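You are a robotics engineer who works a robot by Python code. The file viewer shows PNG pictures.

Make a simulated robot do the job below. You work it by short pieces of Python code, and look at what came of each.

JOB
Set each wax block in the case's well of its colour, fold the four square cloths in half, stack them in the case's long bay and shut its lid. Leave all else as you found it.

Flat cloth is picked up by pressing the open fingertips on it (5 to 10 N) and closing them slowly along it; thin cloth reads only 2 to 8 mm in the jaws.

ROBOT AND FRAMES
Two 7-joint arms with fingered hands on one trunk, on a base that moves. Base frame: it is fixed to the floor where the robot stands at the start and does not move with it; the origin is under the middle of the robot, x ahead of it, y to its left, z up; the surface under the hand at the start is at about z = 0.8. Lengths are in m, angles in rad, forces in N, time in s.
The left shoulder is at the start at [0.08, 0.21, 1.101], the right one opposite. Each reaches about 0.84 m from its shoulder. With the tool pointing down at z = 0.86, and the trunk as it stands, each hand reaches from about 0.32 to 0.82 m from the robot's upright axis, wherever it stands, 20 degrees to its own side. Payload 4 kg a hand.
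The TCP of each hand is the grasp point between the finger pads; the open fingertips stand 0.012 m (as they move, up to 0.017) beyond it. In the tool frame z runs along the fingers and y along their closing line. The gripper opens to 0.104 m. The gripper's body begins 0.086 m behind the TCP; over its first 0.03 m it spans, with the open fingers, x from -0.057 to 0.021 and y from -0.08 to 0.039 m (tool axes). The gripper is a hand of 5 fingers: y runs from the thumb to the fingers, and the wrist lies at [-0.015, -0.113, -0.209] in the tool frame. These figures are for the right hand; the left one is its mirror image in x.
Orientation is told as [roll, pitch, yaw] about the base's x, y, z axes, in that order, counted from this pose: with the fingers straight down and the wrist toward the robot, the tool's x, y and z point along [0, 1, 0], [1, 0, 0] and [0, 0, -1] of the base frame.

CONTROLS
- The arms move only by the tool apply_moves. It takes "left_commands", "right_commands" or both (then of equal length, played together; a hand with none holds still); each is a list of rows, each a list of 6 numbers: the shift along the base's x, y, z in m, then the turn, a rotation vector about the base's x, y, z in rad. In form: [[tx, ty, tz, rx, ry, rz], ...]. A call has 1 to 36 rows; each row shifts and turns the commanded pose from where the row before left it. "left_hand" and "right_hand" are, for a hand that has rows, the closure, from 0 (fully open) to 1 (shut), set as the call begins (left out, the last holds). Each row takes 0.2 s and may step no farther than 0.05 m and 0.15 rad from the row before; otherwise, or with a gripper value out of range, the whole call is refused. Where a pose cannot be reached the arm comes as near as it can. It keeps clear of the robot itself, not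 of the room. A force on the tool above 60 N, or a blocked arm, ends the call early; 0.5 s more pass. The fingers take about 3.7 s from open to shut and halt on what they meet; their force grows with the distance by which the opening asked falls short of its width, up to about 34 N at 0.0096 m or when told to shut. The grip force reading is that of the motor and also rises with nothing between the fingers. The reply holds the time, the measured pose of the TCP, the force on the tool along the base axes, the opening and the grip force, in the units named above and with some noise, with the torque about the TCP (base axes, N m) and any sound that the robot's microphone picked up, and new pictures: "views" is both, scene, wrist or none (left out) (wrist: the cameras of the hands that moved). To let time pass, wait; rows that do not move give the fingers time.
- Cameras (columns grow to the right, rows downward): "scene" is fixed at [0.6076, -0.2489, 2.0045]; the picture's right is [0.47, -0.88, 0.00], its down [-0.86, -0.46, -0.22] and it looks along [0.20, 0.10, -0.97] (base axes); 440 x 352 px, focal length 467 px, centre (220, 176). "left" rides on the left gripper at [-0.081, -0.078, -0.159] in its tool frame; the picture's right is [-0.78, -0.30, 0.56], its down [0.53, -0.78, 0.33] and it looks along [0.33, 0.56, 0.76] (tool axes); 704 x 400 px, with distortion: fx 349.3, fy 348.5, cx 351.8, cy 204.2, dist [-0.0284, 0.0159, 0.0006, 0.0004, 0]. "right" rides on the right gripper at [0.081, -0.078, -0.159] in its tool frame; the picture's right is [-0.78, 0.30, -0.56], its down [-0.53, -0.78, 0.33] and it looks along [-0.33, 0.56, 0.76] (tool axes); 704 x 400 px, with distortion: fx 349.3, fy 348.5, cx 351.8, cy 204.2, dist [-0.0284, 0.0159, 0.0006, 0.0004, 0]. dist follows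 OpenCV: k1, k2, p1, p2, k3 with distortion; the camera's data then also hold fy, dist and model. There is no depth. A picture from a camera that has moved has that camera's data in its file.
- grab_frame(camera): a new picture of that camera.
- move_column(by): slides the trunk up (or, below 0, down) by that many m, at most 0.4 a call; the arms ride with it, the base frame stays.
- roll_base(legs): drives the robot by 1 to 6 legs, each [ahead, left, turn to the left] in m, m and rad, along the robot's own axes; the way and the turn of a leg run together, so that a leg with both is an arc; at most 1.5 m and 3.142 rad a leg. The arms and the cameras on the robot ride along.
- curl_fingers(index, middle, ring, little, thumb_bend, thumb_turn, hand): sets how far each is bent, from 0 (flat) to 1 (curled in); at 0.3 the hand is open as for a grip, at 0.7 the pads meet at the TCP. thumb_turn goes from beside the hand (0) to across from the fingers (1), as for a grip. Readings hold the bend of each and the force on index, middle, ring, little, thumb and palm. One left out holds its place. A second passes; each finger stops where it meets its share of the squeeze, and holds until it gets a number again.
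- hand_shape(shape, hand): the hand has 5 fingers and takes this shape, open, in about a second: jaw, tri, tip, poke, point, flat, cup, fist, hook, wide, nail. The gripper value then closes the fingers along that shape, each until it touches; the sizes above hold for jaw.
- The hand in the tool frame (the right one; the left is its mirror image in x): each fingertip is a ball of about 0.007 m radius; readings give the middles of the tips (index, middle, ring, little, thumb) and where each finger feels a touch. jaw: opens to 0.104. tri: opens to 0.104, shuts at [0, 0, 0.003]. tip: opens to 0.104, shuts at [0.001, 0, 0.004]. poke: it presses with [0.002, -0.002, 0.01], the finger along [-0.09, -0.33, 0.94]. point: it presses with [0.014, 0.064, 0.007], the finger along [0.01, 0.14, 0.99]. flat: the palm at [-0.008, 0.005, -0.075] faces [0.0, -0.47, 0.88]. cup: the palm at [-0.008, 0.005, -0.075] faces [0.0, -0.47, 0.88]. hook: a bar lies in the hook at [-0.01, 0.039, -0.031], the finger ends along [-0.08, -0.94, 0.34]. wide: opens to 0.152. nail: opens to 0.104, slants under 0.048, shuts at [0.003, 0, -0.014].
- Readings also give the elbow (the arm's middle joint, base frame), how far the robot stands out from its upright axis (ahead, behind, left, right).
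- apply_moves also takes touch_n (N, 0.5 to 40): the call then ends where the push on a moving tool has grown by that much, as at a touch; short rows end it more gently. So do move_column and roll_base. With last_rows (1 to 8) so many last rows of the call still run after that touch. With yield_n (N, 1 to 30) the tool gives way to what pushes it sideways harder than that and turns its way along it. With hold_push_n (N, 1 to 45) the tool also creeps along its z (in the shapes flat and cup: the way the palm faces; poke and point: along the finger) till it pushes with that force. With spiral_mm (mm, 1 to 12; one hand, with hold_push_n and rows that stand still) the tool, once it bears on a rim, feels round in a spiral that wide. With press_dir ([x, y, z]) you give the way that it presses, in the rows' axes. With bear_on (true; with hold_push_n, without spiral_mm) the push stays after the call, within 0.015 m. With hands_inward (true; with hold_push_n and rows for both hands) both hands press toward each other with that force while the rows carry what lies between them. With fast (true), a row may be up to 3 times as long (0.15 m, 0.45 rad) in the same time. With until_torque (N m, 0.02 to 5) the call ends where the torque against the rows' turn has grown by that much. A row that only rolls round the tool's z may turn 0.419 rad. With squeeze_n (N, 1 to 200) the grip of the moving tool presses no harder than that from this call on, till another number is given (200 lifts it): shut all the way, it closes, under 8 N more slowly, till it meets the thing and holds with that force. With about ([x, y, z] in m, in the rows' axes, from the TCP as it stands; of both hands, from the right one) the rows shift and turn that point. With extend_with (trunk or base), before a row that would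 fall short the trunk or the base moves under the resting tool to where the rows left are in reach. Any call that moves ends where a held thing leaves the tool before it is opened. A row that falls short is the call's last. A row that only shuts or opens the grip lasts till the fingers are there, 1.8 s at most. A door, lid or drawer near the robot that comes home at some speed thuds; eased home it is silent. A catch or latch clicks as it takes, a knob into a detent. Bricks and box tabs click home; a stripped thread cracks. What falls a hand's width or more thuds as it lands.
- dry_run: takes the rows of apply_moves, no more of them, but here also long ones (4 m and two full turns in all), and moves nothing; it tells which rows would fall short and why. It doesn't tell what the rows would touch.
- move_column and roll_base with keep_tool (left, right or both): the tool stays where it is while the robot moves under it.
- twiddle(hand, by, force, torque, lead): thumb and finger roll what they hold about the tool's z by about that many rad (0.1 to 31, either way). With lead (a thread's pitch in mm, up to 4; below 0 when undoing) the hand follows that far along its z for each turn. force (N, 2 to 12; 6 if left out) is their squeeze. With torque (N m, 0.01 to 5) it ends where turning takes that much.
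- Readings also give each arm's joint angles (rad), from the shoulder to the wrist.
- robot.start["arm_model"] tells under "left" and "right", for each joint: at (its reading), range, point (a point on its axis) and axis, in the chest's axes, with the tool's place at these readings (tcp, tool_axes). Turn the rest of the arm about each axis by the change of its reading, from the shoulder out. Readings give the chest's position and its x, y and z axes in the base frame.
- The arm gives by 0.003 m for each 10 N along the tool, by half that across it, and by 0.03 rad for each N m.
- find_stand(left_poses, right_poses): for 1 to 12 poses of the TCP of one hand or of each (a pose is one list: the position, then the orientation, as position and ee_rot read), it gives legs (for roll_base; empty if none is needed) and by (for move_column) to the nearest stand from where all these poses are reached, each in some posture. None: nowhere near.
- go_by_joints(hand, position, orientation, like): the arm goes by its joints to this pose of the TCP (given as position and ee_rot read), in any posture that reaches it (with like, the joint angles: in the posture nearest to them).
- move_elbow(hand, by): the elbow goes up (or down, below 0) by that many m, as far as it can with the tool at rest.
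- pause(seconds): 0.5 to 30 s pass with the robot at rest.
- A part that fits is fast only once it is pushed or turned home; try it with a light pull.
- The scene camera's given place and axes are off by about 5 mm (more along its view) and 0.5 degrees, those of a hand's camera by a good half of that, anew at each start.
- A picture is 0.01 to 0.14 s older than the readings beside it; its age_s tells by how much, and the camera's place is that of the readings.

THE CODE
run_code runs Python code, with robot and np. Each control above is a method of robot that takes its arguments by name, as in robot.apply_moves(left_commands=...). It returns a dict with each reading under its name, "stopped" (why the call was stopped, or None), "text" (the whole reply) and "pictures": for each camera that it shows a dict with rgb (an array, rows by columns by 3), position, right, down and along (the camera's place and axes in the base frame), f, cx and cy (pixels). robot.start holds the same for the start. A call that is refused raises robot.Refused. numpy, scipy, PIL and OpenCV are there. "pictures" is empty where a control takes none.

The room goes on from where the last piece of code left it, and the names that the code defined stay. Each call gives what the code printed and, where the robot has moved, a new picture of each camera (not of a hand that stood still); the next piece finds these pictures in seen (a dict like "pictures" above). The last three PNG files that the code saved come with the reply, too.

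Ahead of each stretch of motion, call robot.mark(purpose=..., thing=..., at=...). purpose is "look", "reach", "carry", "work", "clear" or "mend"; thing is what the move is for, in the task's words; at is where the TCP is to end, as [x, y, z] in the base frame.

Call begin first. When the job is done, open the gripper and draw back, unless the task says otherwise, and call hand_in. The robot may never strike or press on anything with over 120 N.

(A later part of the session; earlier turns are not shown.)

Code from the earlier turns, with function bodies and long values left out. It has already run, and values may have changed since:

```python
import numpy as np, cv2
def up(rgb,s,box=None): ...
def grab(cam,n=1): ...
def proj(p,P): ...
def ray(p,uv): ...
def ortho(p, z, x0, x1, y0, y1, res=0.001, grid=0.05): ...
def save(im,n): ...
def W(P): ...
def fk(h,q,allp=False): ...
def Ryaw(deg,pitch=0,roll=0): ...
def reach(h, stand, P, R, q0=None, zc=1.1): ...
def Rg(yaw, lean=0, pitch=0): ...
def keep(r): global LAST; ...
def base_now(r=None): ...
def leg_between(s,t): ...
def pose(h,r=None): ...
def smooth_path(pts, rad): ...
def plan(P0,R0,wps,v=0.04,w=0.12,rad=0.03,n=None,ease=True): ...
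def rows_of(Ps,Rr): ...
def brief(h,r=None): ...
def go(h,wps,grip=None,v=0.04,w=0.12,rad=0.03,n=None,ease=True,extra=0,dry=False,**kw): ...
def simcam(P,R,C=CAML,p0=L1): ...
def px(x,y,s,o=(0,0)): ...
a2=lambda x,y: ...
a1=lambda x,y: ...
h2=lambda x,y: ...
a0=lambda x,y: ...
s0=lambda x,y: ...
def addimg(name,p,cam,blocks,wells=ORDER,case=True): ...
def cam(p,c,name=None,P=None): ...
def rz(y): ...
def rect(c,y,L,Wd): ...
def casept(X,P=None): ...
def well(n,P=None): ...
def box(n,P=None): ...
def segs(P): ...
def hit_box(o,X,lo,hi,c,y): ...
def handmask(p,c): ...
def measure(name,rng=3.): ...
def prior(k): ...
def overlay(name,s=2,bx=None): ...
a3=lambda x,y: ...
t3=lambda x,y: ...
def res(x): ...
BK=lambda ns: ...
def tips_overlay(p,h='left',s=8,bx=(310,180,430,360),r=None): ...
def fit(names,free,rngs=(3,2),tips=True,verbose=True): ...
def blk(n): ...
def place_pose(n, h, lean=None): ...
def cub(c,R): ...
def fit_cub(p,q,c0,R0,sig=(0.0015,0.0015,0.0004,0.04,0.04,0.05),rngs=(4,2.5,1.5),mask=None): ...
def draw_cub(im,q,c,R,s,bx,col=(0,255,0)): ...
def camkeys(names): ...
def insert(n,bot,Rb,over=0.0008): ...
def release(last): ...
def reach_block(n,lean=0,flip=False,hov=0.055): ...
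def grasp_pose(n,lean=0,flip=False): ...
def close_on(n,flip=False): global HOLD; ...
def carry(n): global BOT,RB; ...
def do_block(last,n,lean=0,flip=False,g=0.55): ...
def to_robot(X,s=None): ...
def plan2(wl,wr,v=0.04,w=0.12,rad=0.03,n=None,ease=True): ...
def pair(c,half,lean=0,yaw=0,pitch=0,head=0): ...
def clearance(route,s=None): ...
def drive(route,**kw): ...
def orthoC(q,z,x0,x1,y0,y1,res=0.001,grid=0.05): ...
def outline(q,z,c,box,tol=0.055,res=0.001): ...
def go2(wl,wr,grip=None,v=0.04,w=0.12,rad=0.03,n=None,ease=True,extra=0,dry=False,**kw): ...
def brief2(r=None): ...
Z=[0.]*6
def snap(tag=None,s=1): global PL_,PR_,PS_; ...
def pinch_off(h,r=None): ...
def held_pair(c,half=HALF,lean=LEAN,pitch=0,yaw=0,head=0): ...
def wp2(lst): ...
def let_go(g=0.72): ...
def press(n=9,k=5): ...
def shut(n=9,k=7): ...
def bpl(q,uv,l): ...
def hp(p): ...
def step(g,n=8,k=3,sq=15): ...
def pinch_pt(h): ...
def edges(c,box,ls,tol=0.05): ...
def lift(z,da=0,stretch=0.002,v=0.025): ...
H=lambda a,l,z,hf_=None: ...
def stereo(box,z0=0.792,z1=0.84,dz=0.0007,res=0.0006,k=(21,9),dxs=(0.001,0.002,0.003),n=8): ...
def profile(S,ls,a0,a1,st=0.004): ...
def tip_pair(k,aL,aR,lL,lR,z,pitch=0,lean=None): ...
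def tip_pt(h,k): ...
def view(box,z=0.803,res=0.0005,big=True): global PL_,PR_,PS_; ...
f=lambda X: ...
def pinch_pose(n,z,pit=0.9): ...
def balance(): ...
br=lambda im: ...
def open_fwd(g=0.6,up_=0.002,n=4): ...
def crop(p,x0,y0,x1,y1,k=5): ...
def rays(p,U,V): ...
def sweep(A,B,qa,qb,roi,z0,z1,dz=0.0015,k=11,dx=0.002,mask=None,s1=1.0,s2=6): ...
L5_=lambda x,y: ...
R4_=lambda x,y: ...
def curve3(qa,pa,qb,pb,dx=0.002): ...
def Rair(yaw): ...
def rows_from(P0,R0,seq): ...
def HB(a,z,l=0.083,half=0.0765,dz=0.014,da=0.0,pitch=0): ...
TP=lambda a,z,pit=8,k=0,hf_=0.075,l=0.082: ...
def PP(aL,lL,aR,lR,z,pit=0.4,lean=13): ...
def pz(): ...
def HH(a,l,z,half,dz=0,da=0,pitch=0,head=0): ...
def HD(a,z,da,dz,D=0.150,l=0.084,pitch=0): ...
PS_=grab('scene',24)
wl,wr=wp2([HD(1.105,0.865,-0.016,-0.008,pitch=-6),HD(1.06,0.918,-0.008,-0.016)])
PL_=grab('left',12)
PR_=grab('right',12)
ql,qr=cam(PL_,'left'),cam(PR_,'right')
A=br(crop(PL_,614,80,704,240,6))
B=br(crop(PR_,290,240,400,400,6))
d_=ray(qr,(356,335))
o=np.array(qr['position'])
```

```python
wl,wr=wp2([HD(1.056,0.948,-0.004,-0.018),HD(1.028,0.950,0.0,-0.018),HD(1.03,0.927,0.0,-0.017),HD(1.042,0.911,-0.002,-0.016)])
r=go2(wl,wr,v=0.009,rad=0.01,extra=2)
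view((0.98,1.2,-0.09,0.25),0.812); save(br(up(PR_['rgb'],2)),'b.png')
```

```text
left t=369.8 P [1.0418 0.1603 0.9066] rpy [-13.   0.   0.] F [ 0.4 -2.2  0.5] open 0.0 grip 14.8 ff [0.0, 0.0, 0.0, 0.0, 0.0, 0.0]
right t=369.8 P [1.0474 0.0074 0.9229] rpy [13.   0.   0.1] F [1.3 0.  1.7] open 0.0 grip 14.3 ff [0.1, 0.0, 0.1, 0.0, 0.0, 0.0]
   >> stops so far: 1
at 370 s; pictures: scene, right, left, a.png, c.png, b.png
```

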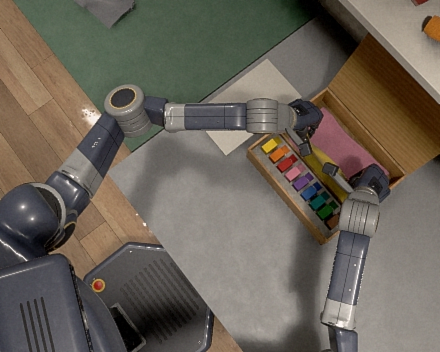

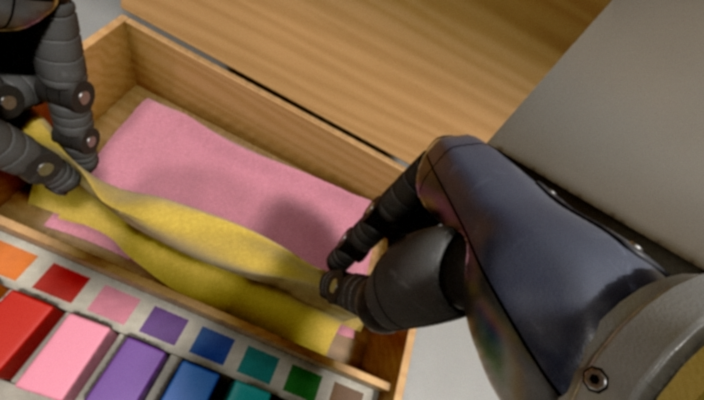

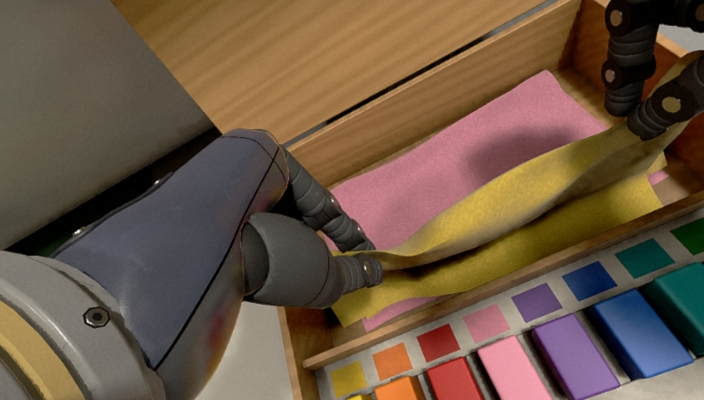

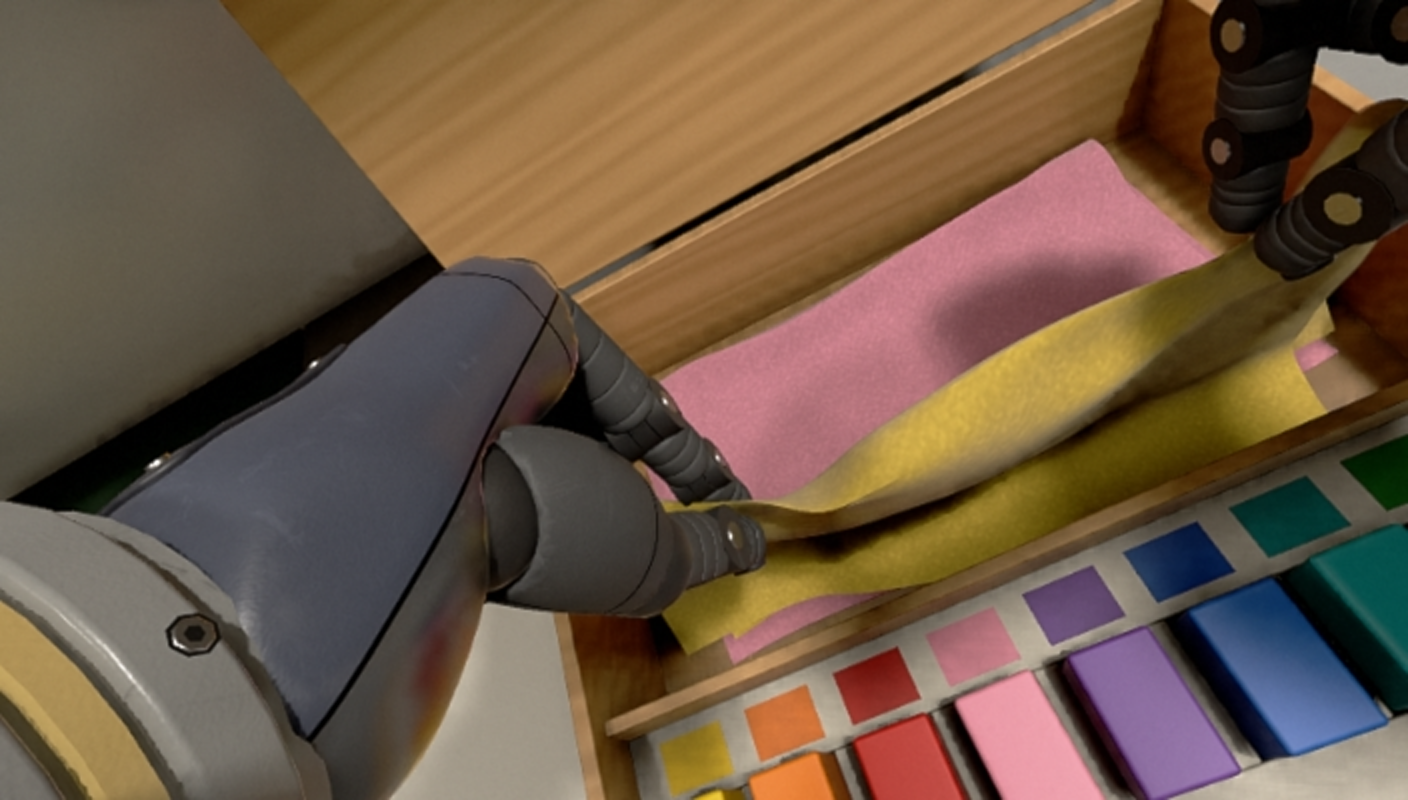

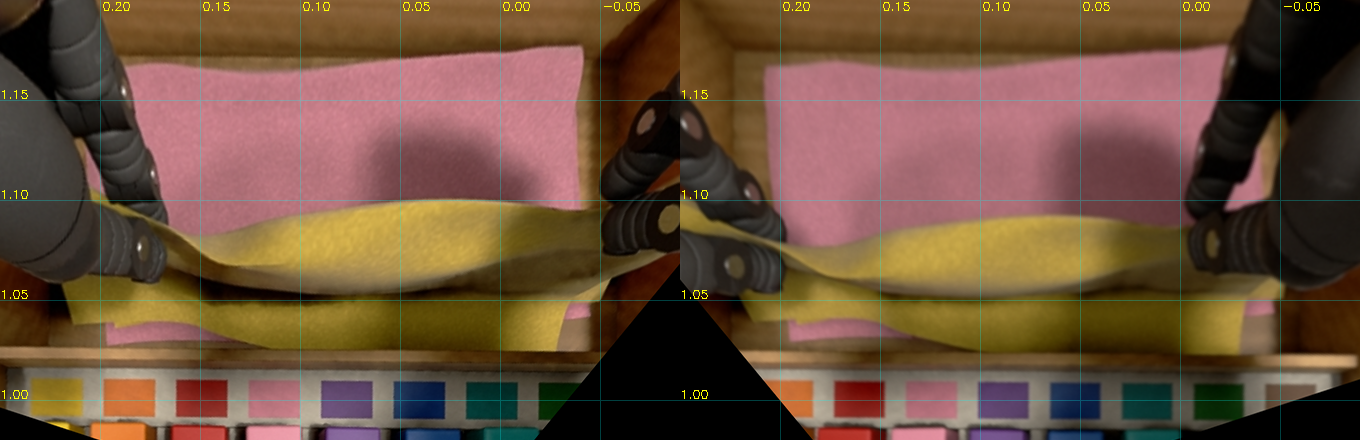

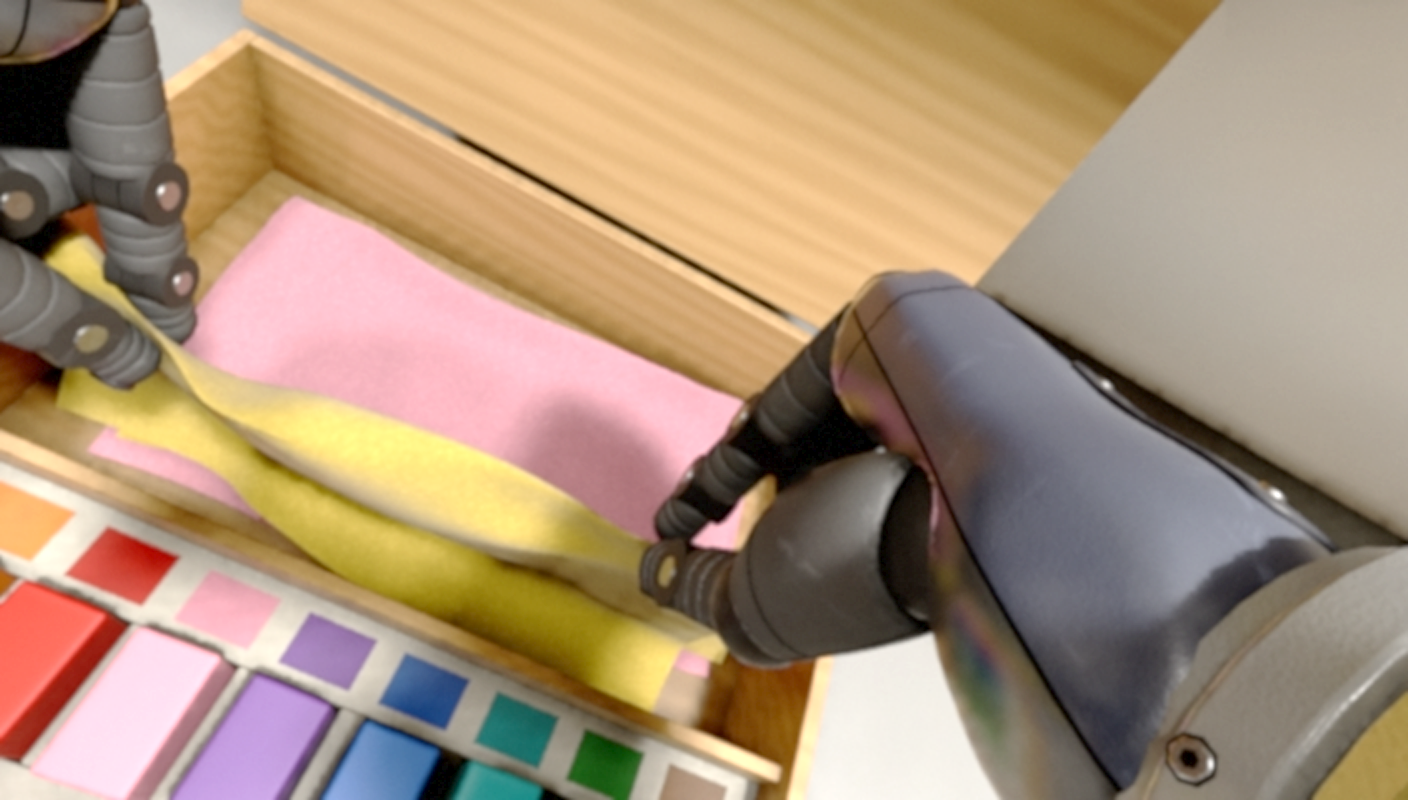

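```python
robot.mark(purpose="carry",thing="yellow cloth",at=W(np.array([1.125,0.16,0.833])).tolist())
def H2(pl,pr,pitL,pitR):
    RL_,RR_=Rg(0,-13,pitL),Rg(0,13,pitR); print(round(np.linalg.norm(np.array(pl)-pr),4),end=' ')
    return (np.array(pl)-RL_@pinch_off('left'),RL_),(np.array(pr)-RR_@pinch_off('right'),RR_)
wl,wr=wp2([H2((1.072,0.158,0.876),(1.082,0.0095,0.892),0,-6),H2((1.102,0.158,0.846),(1.12,0.010,0.864),0,-17),H2((1.124,0.158,0.826),(1.148,0.011,0.843),0,-25)])
print(wl[-1][0],wr[-1][0])
r=go2(wl,wr,v=0.012,rad=0.015,extra=2)
view((0.98,1.2,-0.09,0.25),0.812); save(br(ortho(cam(PS_,'scene'),0.812,0.98,1.2,-0.09,0.25,0.0003)),'b.png')
```

```text
0.1497 0.1502 0.1499 [1.1248 0.1599 0.8299] [1.1499 0.0086 0.8477]
left t=373.3 P [1.1245 0.16   0.8304] rpy [-13.   0.   0.] F [-0.5 -3.   2.3] open 0.0 grip 14.8 ff [0.1, 0.1, 0.1, 0.1, 0.0, 0.0]
right t=373.3 P [1.1501 0.0086 0.8474] rpy [ 14.  -24.5  -5.9] F [1.1 1.3 3.4] open 0.0 grip 14.9 ff [0.0, 0.0, 0.1, 0.1, 0.1, 0.0]
   >> stops so far: 1
at 374 s; pictures: scene, right, left, a.png, c.png, b.png
```

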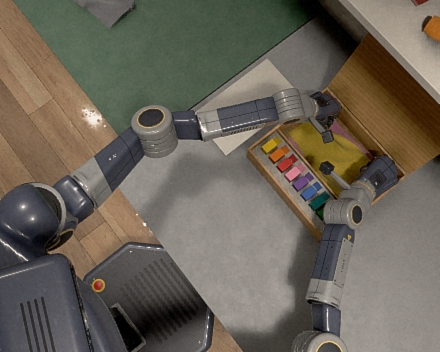

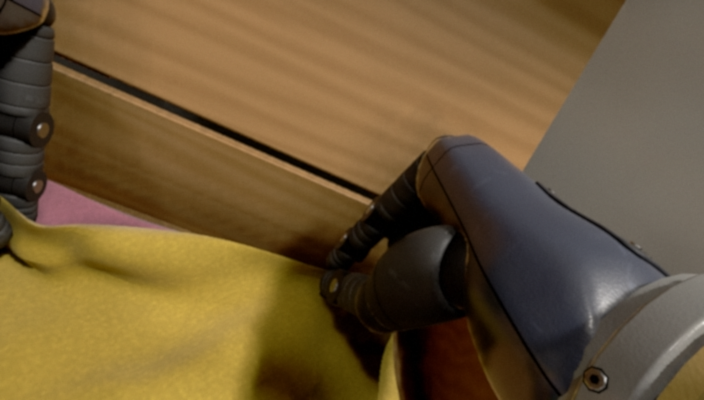

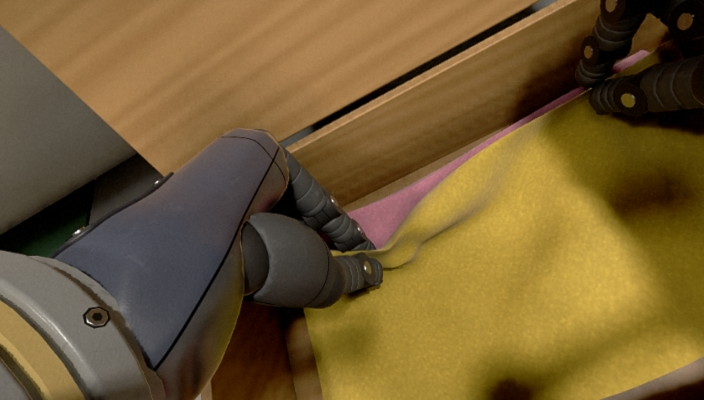

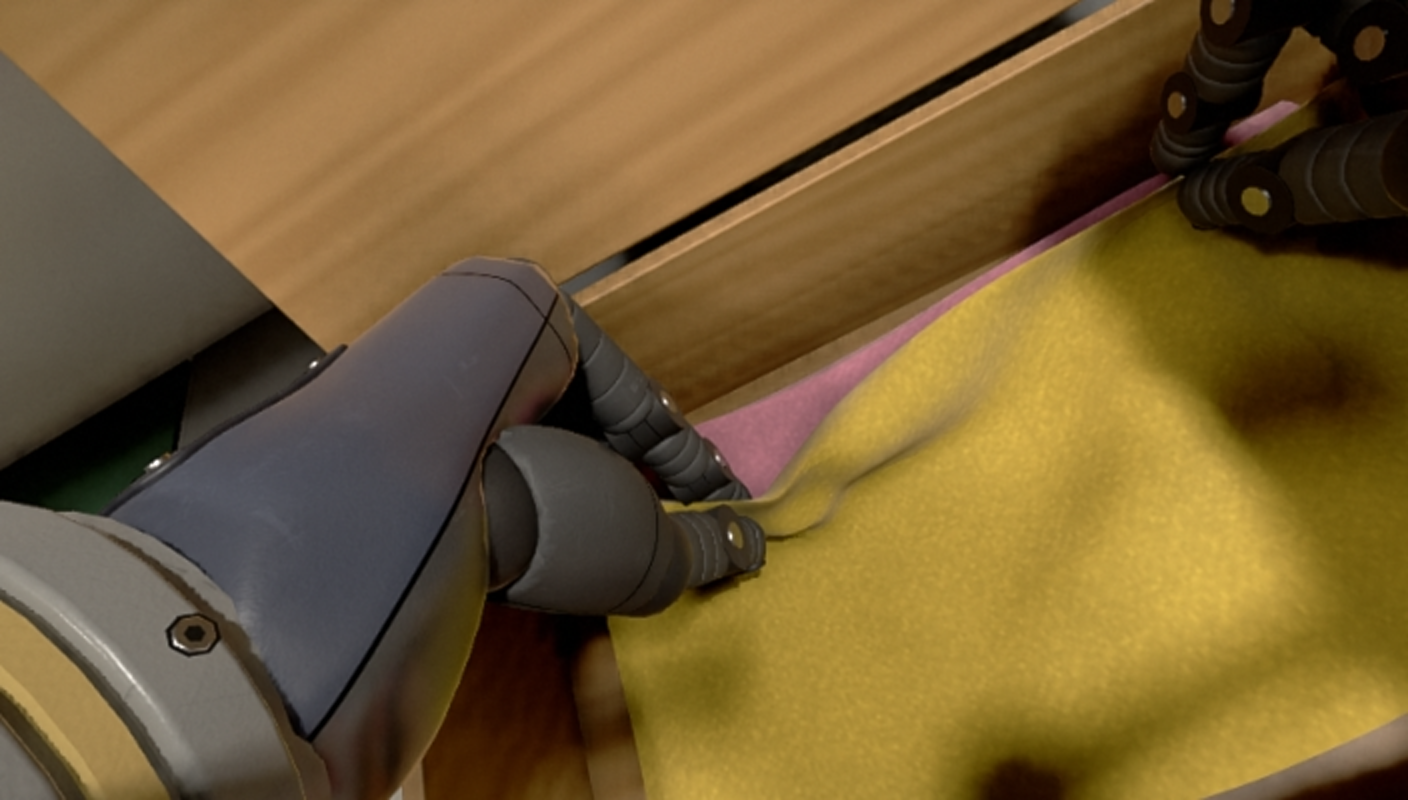

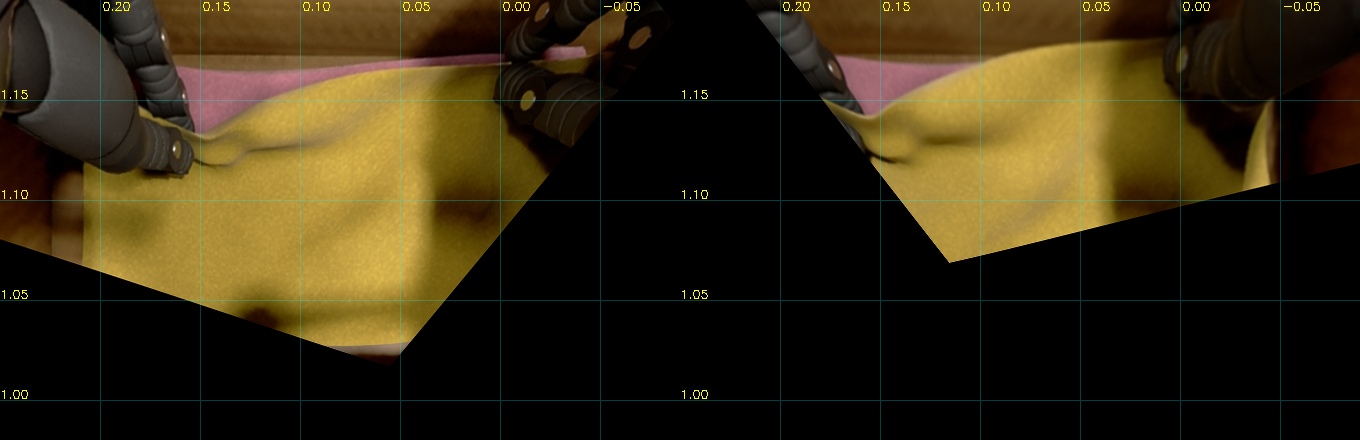

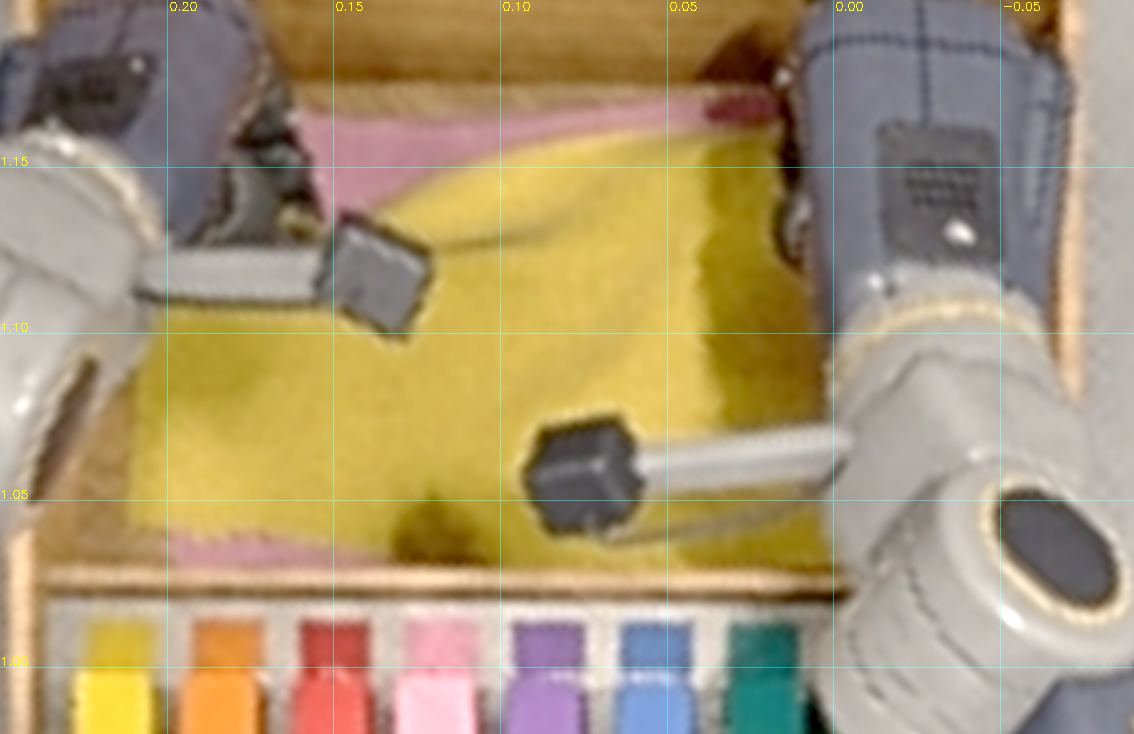

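```python
PRh,RRh=pose('right')
r=go('right',[(PRh+[-0.008,0,-0.012],None)],n=3)
robot.mark(purpose="clear",thing="yellow cloth",at=W(np.array([1.04,0.175,0.95])).tolist())
r=keep(robot.apply_moves(left_commands=[Z]*4,right_commands=[Z]*4,left_hand=0.82,right_hand=0.87)); brief2()
(PLh,RLh),(PRh,RRh)=pose('left'),pose('right'); pe=pair([1.06,0.10,0.96],0.08,13)
r=go2([(PLh+[0.002,0,0.055],RLh),pe[0]],[(PRh+[-0.002,0,0.05],RRh),pe[1]],v=0.025,rad=0.025,extra=1)
view((0.98,1.2,-0.09,0.25),0.812); save(br(up(PR_['rgb'],2)),'b.png')
```

```text
right t=378.5 P [1.1423 0.0088 0.8354] rpy [ 14.  -24.5  -5.9] F [3.4 1.3 3.5] open 0.0 grip 14.3 ff [0.1, 0.1, 0.1, 0.1, 0.0, 0.0] stop None
   >> right joints allow a turn about the tool's z of: [1.396, -0.349]
   >> stops so far: 1
left t=380.1 P [1.1245 0.16   0.8303] rpy [-13.   0.   0.] F [-0.2 -3.   2.3] open 0.0205 grip 0.0 ff [0.0, 0.0, 0.0, 0.1, 0.0, 0.0]
right t=380.1 P [1.1423 0.0089 0.8355] rpy [ 14.  -24.5  -5.9] F [3.2 1.2 3.4] open 0.0147 grip 0.0 ff [0.0, 0.1, 0.0, 0.1, 0.1, 0.0]
   >> stops so far: 1
left t=382.1 P [1.0591 0.1801 0.9602] rpy [-13.1  -0.1   0.1] F [ 0.5 -2.  -1.3] open 0.0205 grip 0.0 ff [0.0, 0.0, 0.1, 0.1, 0.0, 0.0]
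right t=382.1 P [1.0592 0.0198 0.9597] rpy [12.8  0.1  0. ] F [ 3.1  0.9 -0.2] open 0.0147 grip 0.1 ff [0.1, 0.0, 0.0, 0.0, 0.0, 0.0]
   >> stops so far: 1
at 382 s; pictures: scene, right, left, a.png, c.png, b.png
```

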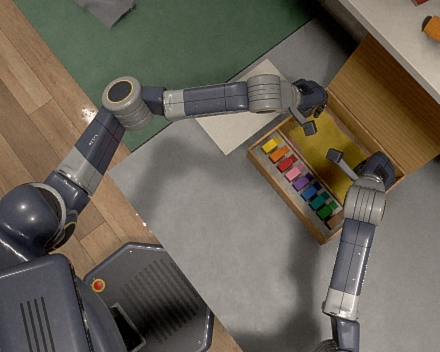

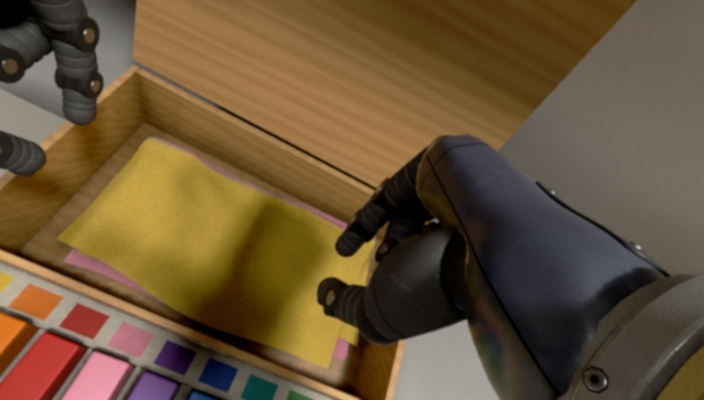

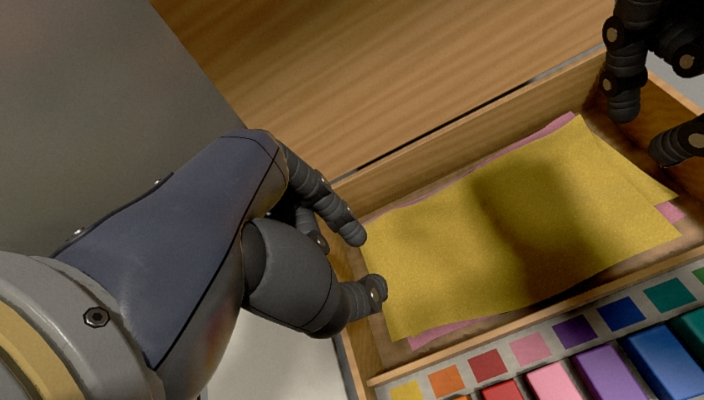

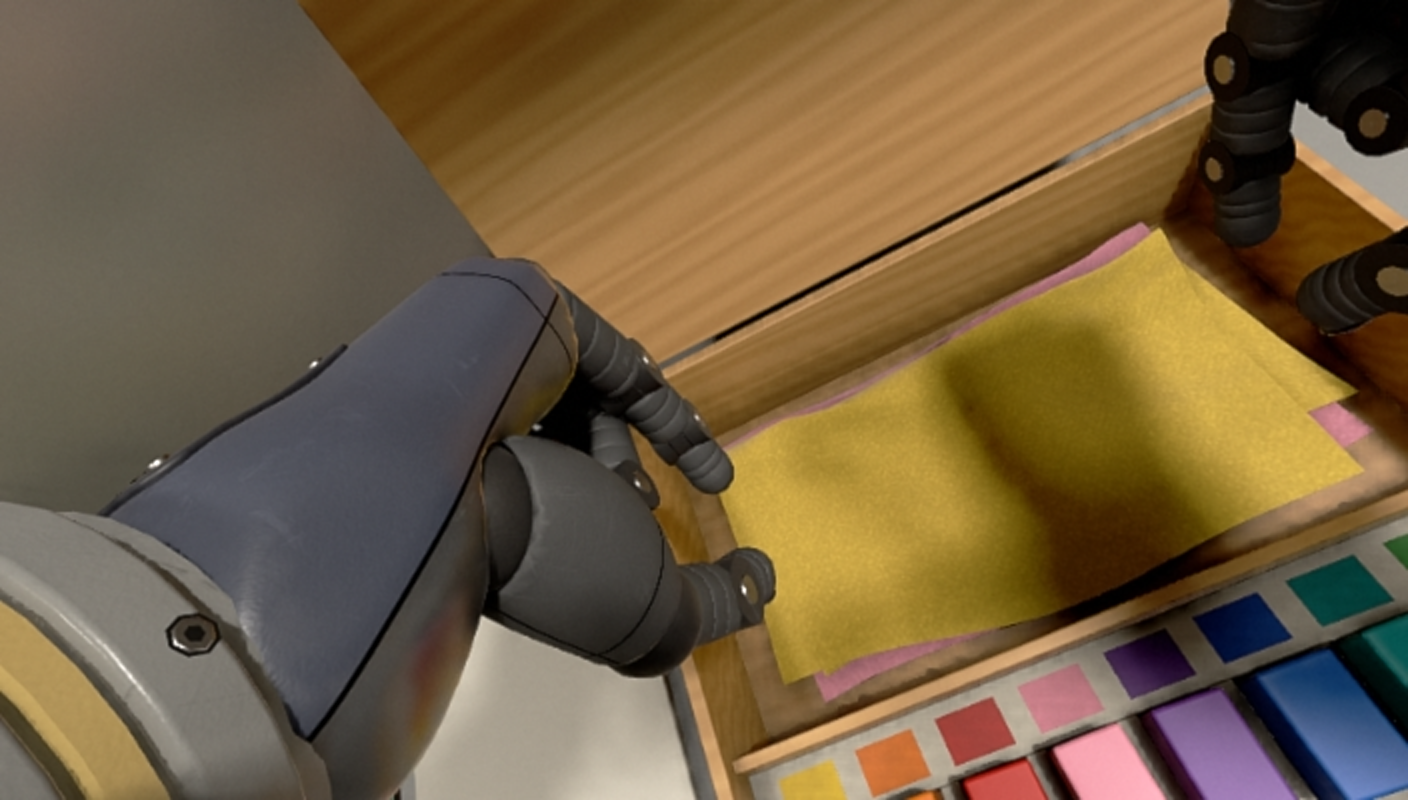

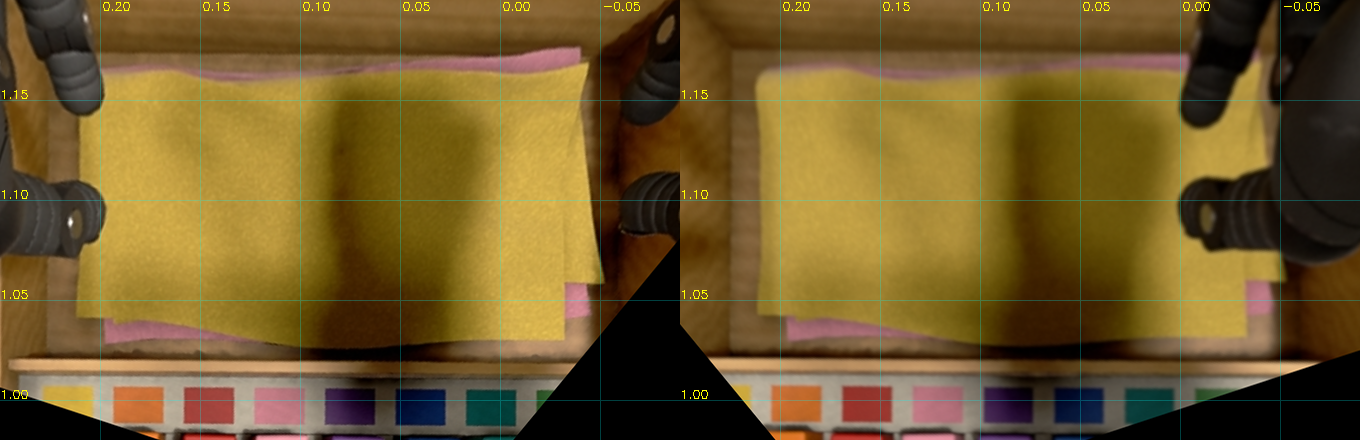

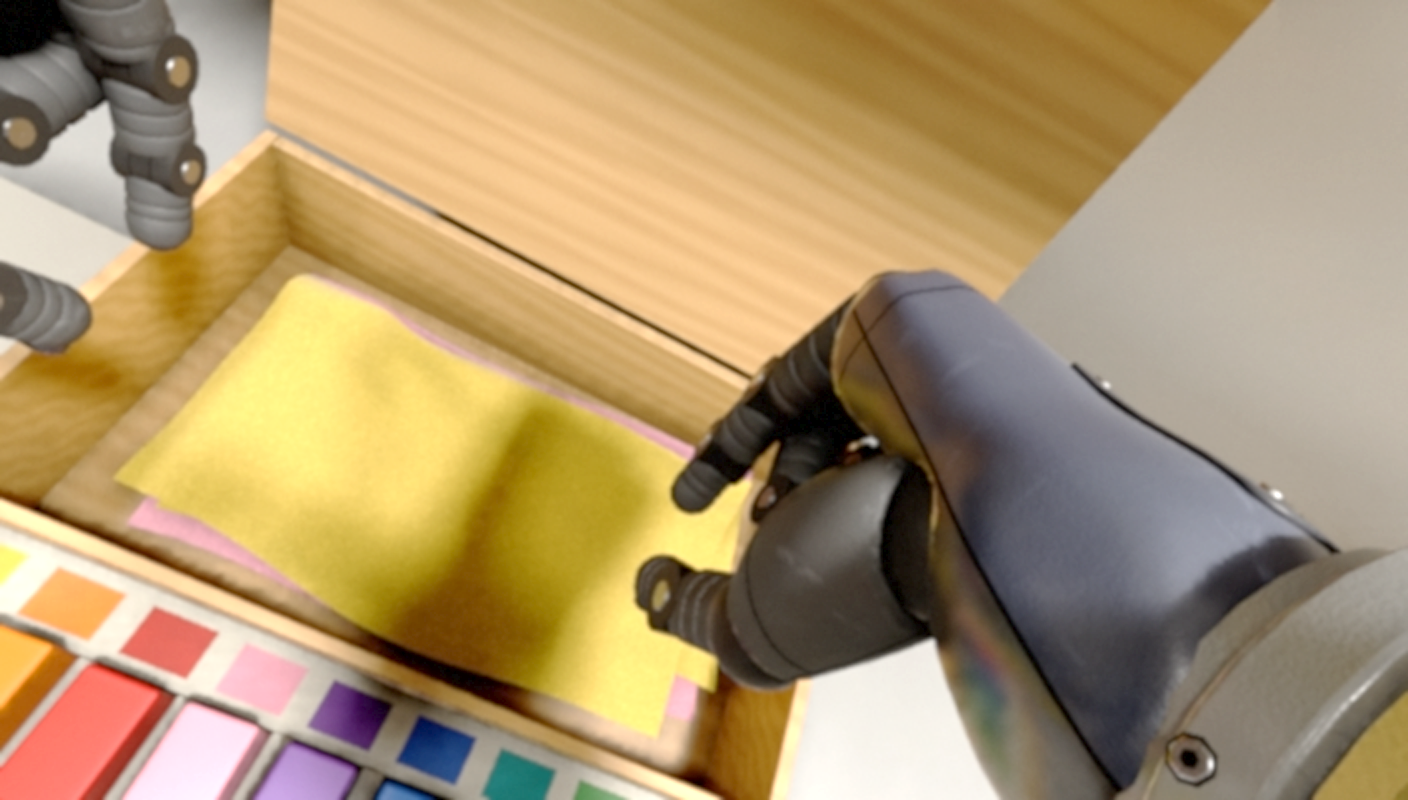

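```python
robot.mark(purpose="reach",thing="grey cloth",at=W(np.array([0.95,0.98,0.812])).tolist())
r=drive([(0.305,0.26,0),(0.262,0.92,0)]); brief2()
view((0.78,1.02,0.74,1.07),0.803)
```

```text
clearance 0.056
t 386.9 base [ 0.2665  0.9098 -0.7205] None
left t=386.9 P [0.9533 0.9575 0.96  ] rpy [-13.   0.  -1.] F [-0.6 -2.3  1. ] open 0.0205 grip 0.1 ff [0.1, 0.0, 0.0, 0.0, 0.0, 0.0]
right t=386.9 P [0.9506 0.7975 0.9596] rpy [13.1  0.3 -1. ] F [2.2 2.5 1.9] open 0.0147 grip 0.0 ff [0.0, 0.1, 0.1, 0.0, 0.0, 0.0]
   >> stops so far: 1
at 387 s; pictures: scene, right, left, a.png, c.png
```

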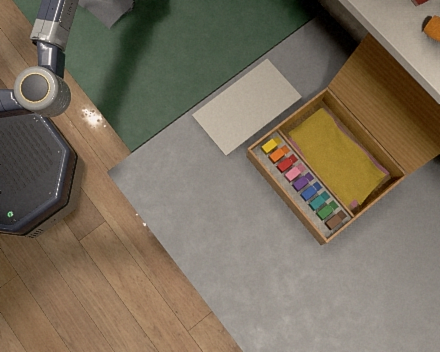

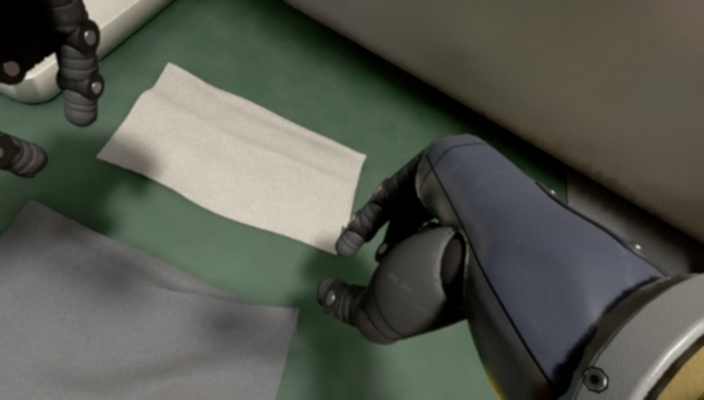

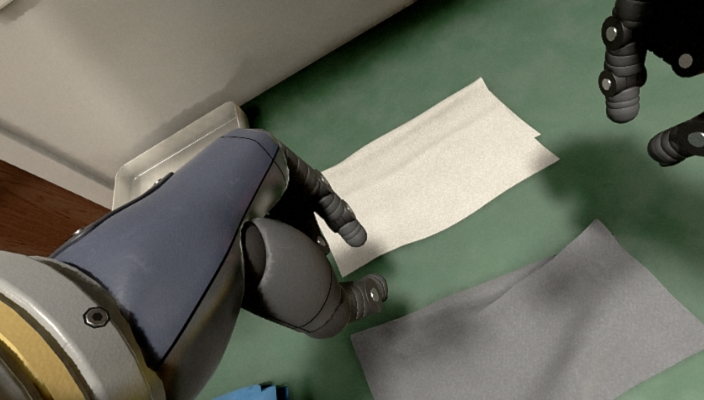

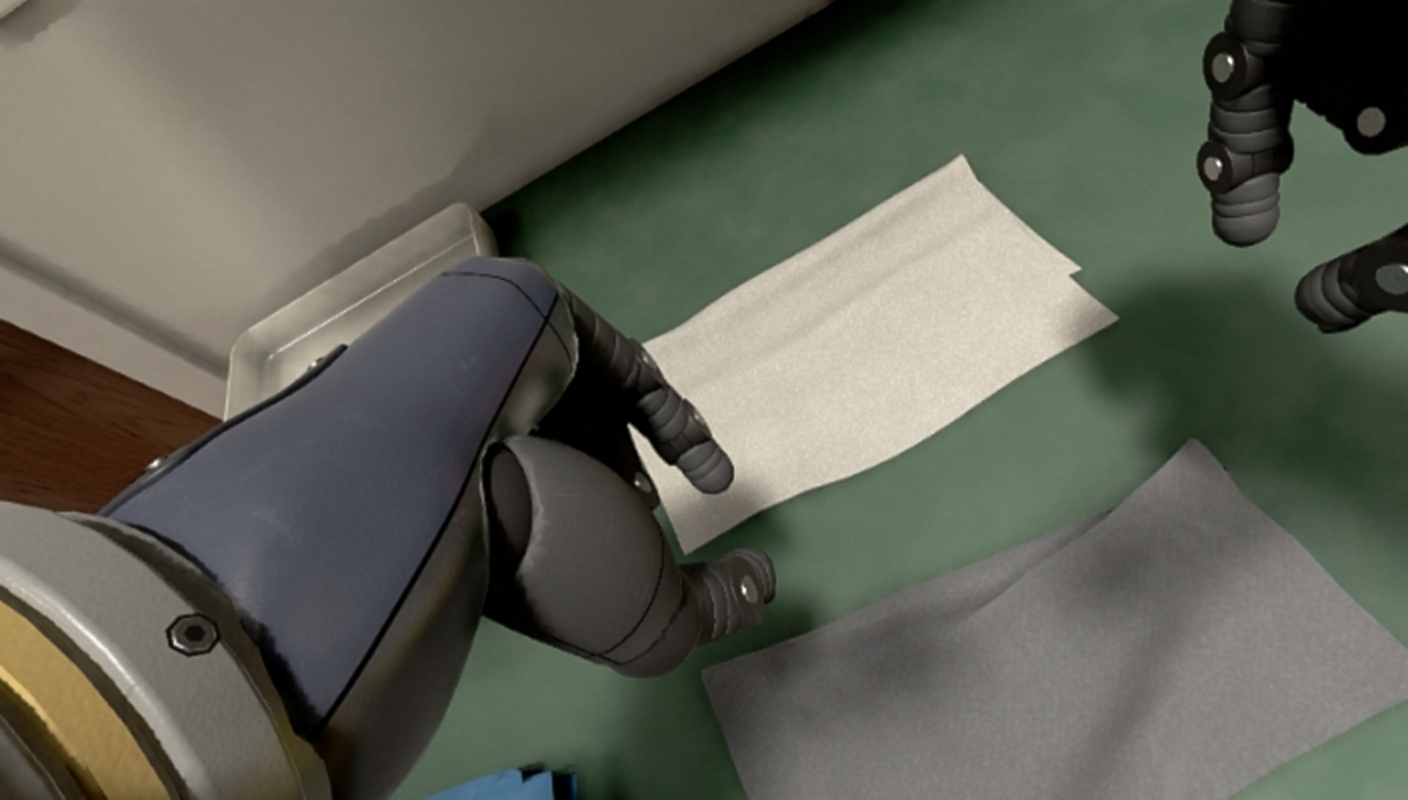

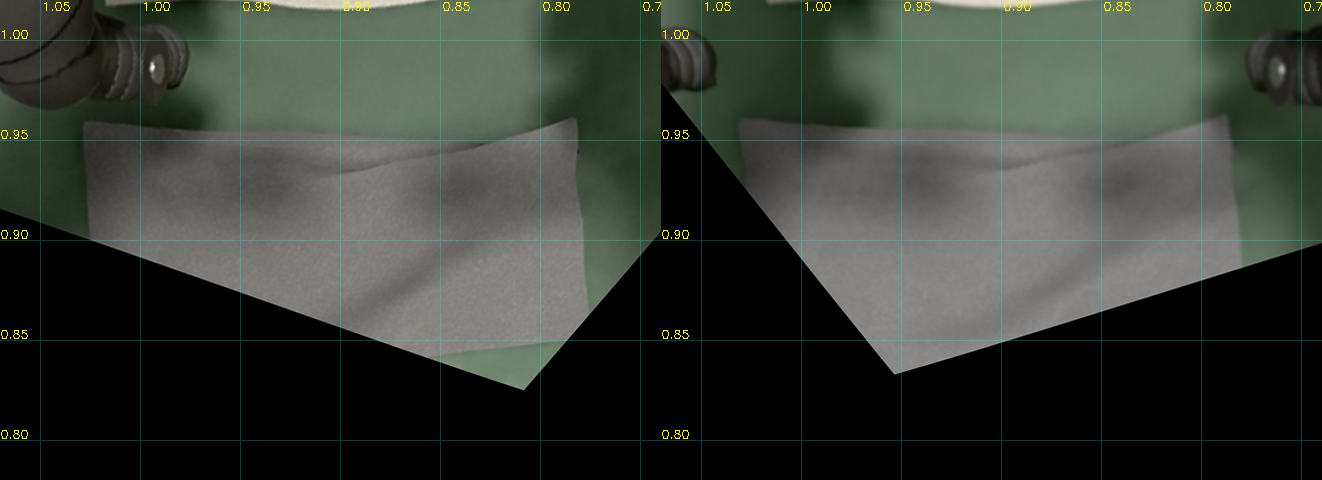

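```python
S=stereo((0.84,0.98,0.77,1.04),0.792,0.835,k=(21,9),n=24)
profile(S,[1.01,0.99,0.975,0.95,0.92,0.89,0.86,0.84,0.825,0.81,0.79],0.85,0.972,0.005)
w_=S[4].shape[1]//2; save(up(np.vstack([br(S[4][:,:w_]),S[4][:,w_:]]),2),'a.png')
PL_=grab('left',16); PR_=grab('right',16); PS_=grab('scene',16)
save(br(np.vstack([crop(PL_,340,200,704,400,3),crop(PR_,0,180,364,380,3)])),'b.png')
save(br(ortho(cam(PS_,'scene'),0.80,0.78,1.0,0.74,1.0,0.0004)),'c.png')
```

```text
stereo (np.float32(0.62867355), 0.001)
a     850  855  860  865  870  875  880  885  890  895  900  905  910  915  920  925  930  935  940  945  950  955  960  965  970
1.01    .    .    .    .    .    .    .    .    .    .    .    .    .    7    8    8   11   12   15   18   20    4   16   -5    .
0.99    .    .    .    .    .    .    .    .    6    6    7    6    .    .    .    .   12    8   10   15   16   33    8   -5    .
0.97    .    .    .    .    .    .    .    6    7    6    5    .    5    4    3    0   29    6    5   22    6   27    1    1   -4
0.95    .    .    .    .    .    7    7    7    6    4    6    4    5    .    5    3    7    6   10   25   10   -5   10    8    6
0.92    .    .    .    .    6    6    6    4    5    4    4    5    4    6    9   12    8   27   10   14    8   -1   -5    3   -5
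0.89    .   19   17   10    7    7    5    5    5    4    5    5    5    6   10   38   33   24   27   12   10   -1   -5   -4   -5
0.86    .    .   15   17   20   21   17   14    8    9    5    5    5    6    7    9   18   18   34   26    3    6    1    6    3
0.84    .    .    .    .   15   19   20   20   21   16   13   10    8    8   10    9   16   20   34   30   11    4    4    5   18
0.82    .    .    .    .   16   16   19   20   21   20   21    .   15    .    .    .   17    .   24   31   30   31    8    3   -4
0.81    .    .    .    .    .    .   15   18   19   20   20    .   17   17   15    .   11   17   20   26   38   32    .    6   38
0.79    .    .    .    .    .    .    .   16   16   17   17   18   17   16   16   16   16   18   17   22   24   25   29   15    6
at 387 s; pictures: a.png, b.png, c.png
```

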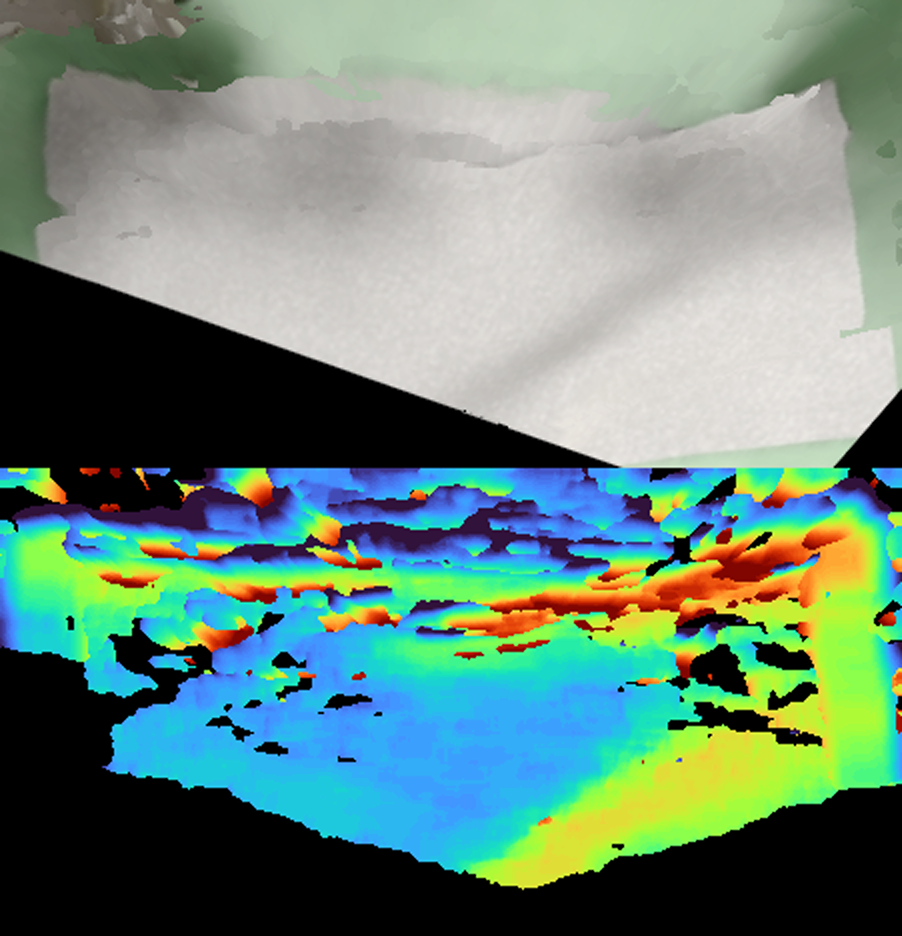

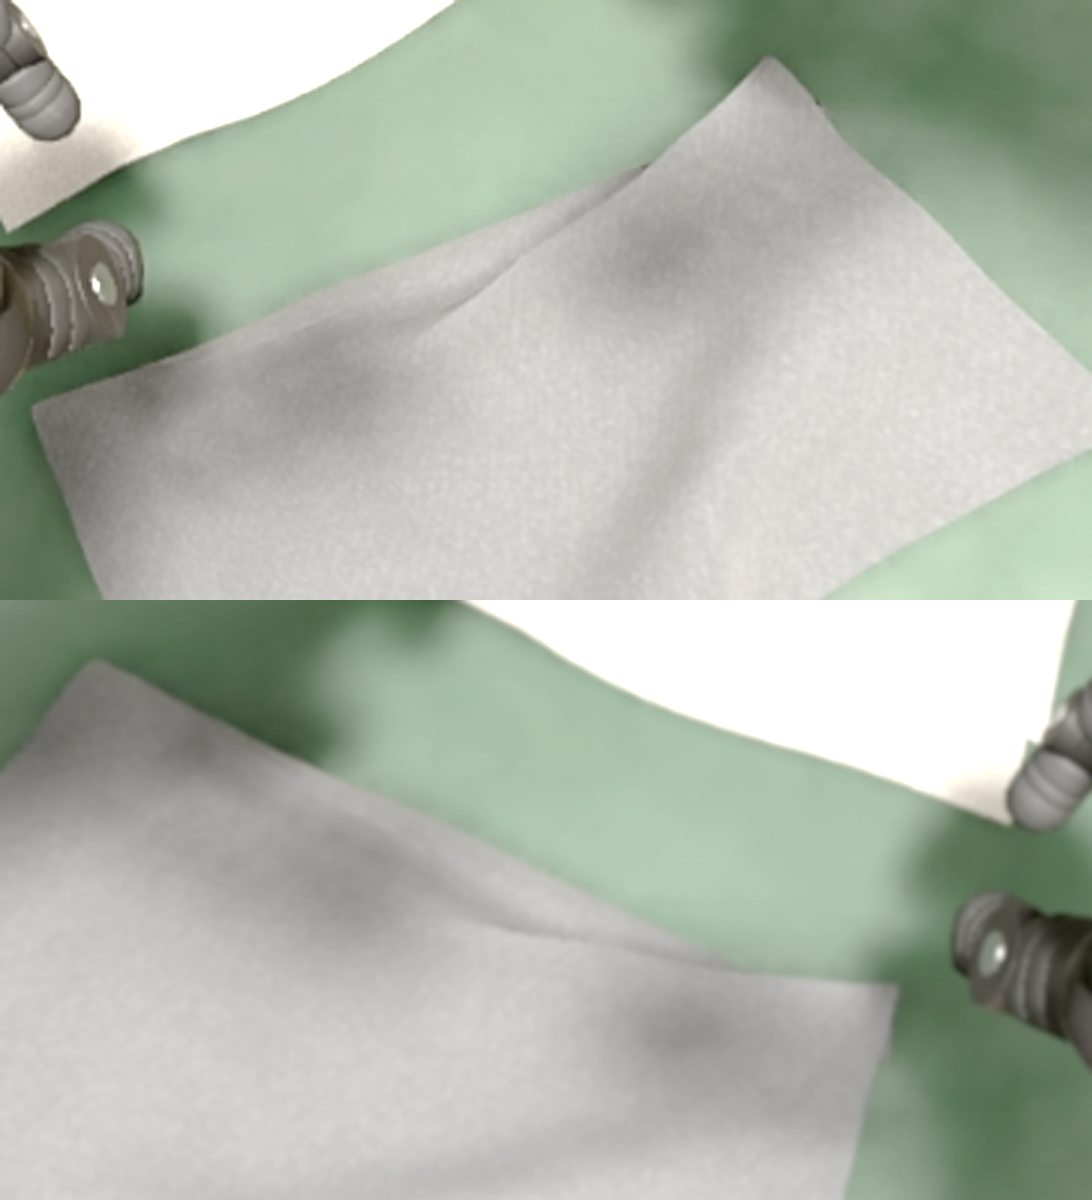

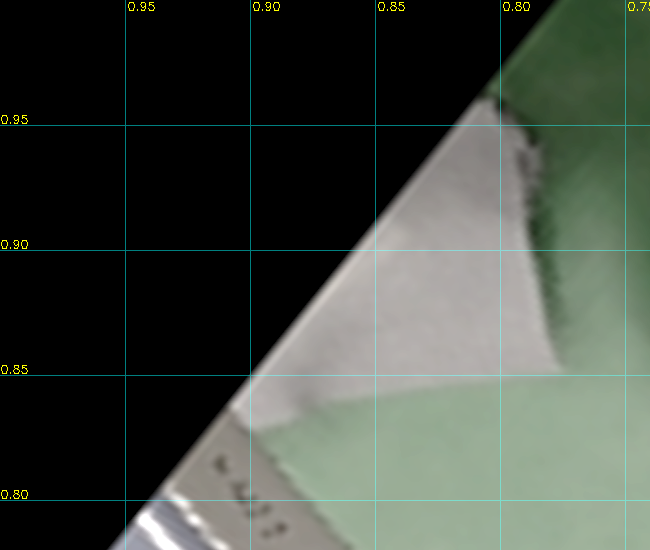

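```python
GL,GR=(np.array([0.9345,0.981,0.8128]),Rg(0,-13,0.2)),(np.array([0.941,0.829,0.817]),Rg(0,13,0.0))
r=go2([(GL[0]+[0,0,0.05],GL[1]),(GL[0]+[0,0,0.004],GL[1])],[(GR[0]+[0,0,0.05],GR[1]),(GR[0]+[0,0,0.002],GR[1])],v=0.025,rad=0.03,extra=1,left_hand=0.61,right_hand=0.72)
view((0.86,1.0,0.74,1.07),0.805); print([np.round(tip_pt(h,k),4) for h in('left','right') for k in(0,4)]); save(br(up(PR_['rgb'],2)),'b.png')
```

```text
left t=388.6 P [0.9342 0.9819 0.8164] rpy [-13.    0.1   0. ] F [ 0.7 -2.3 -0.1] open 0.041 grip 0.0 ff [0.1, 0.1, 0.0, 0.1, 0.0, 0.1]
right t=388.6 P [0.9405 0.8303 0.8192] rpy [12.8  0.1  0.1] F [1.5 2.1 2.5] open 0.0294 grip 0.0 ff [0.0, 0.0, 0.0, 0.1, 0.1, 0.0]
   >> stops so far: 1
[array([0.9618, 0.9809, 0.8121]), array([0.9063, 0.982 , 0.8142]), array([0.963 , 0.832 , 0.8156]), array([0.9189, 0.8303, 0.8165])]
at 389 s; pictures: scene, right, left, a.png, c.png, b.png
```

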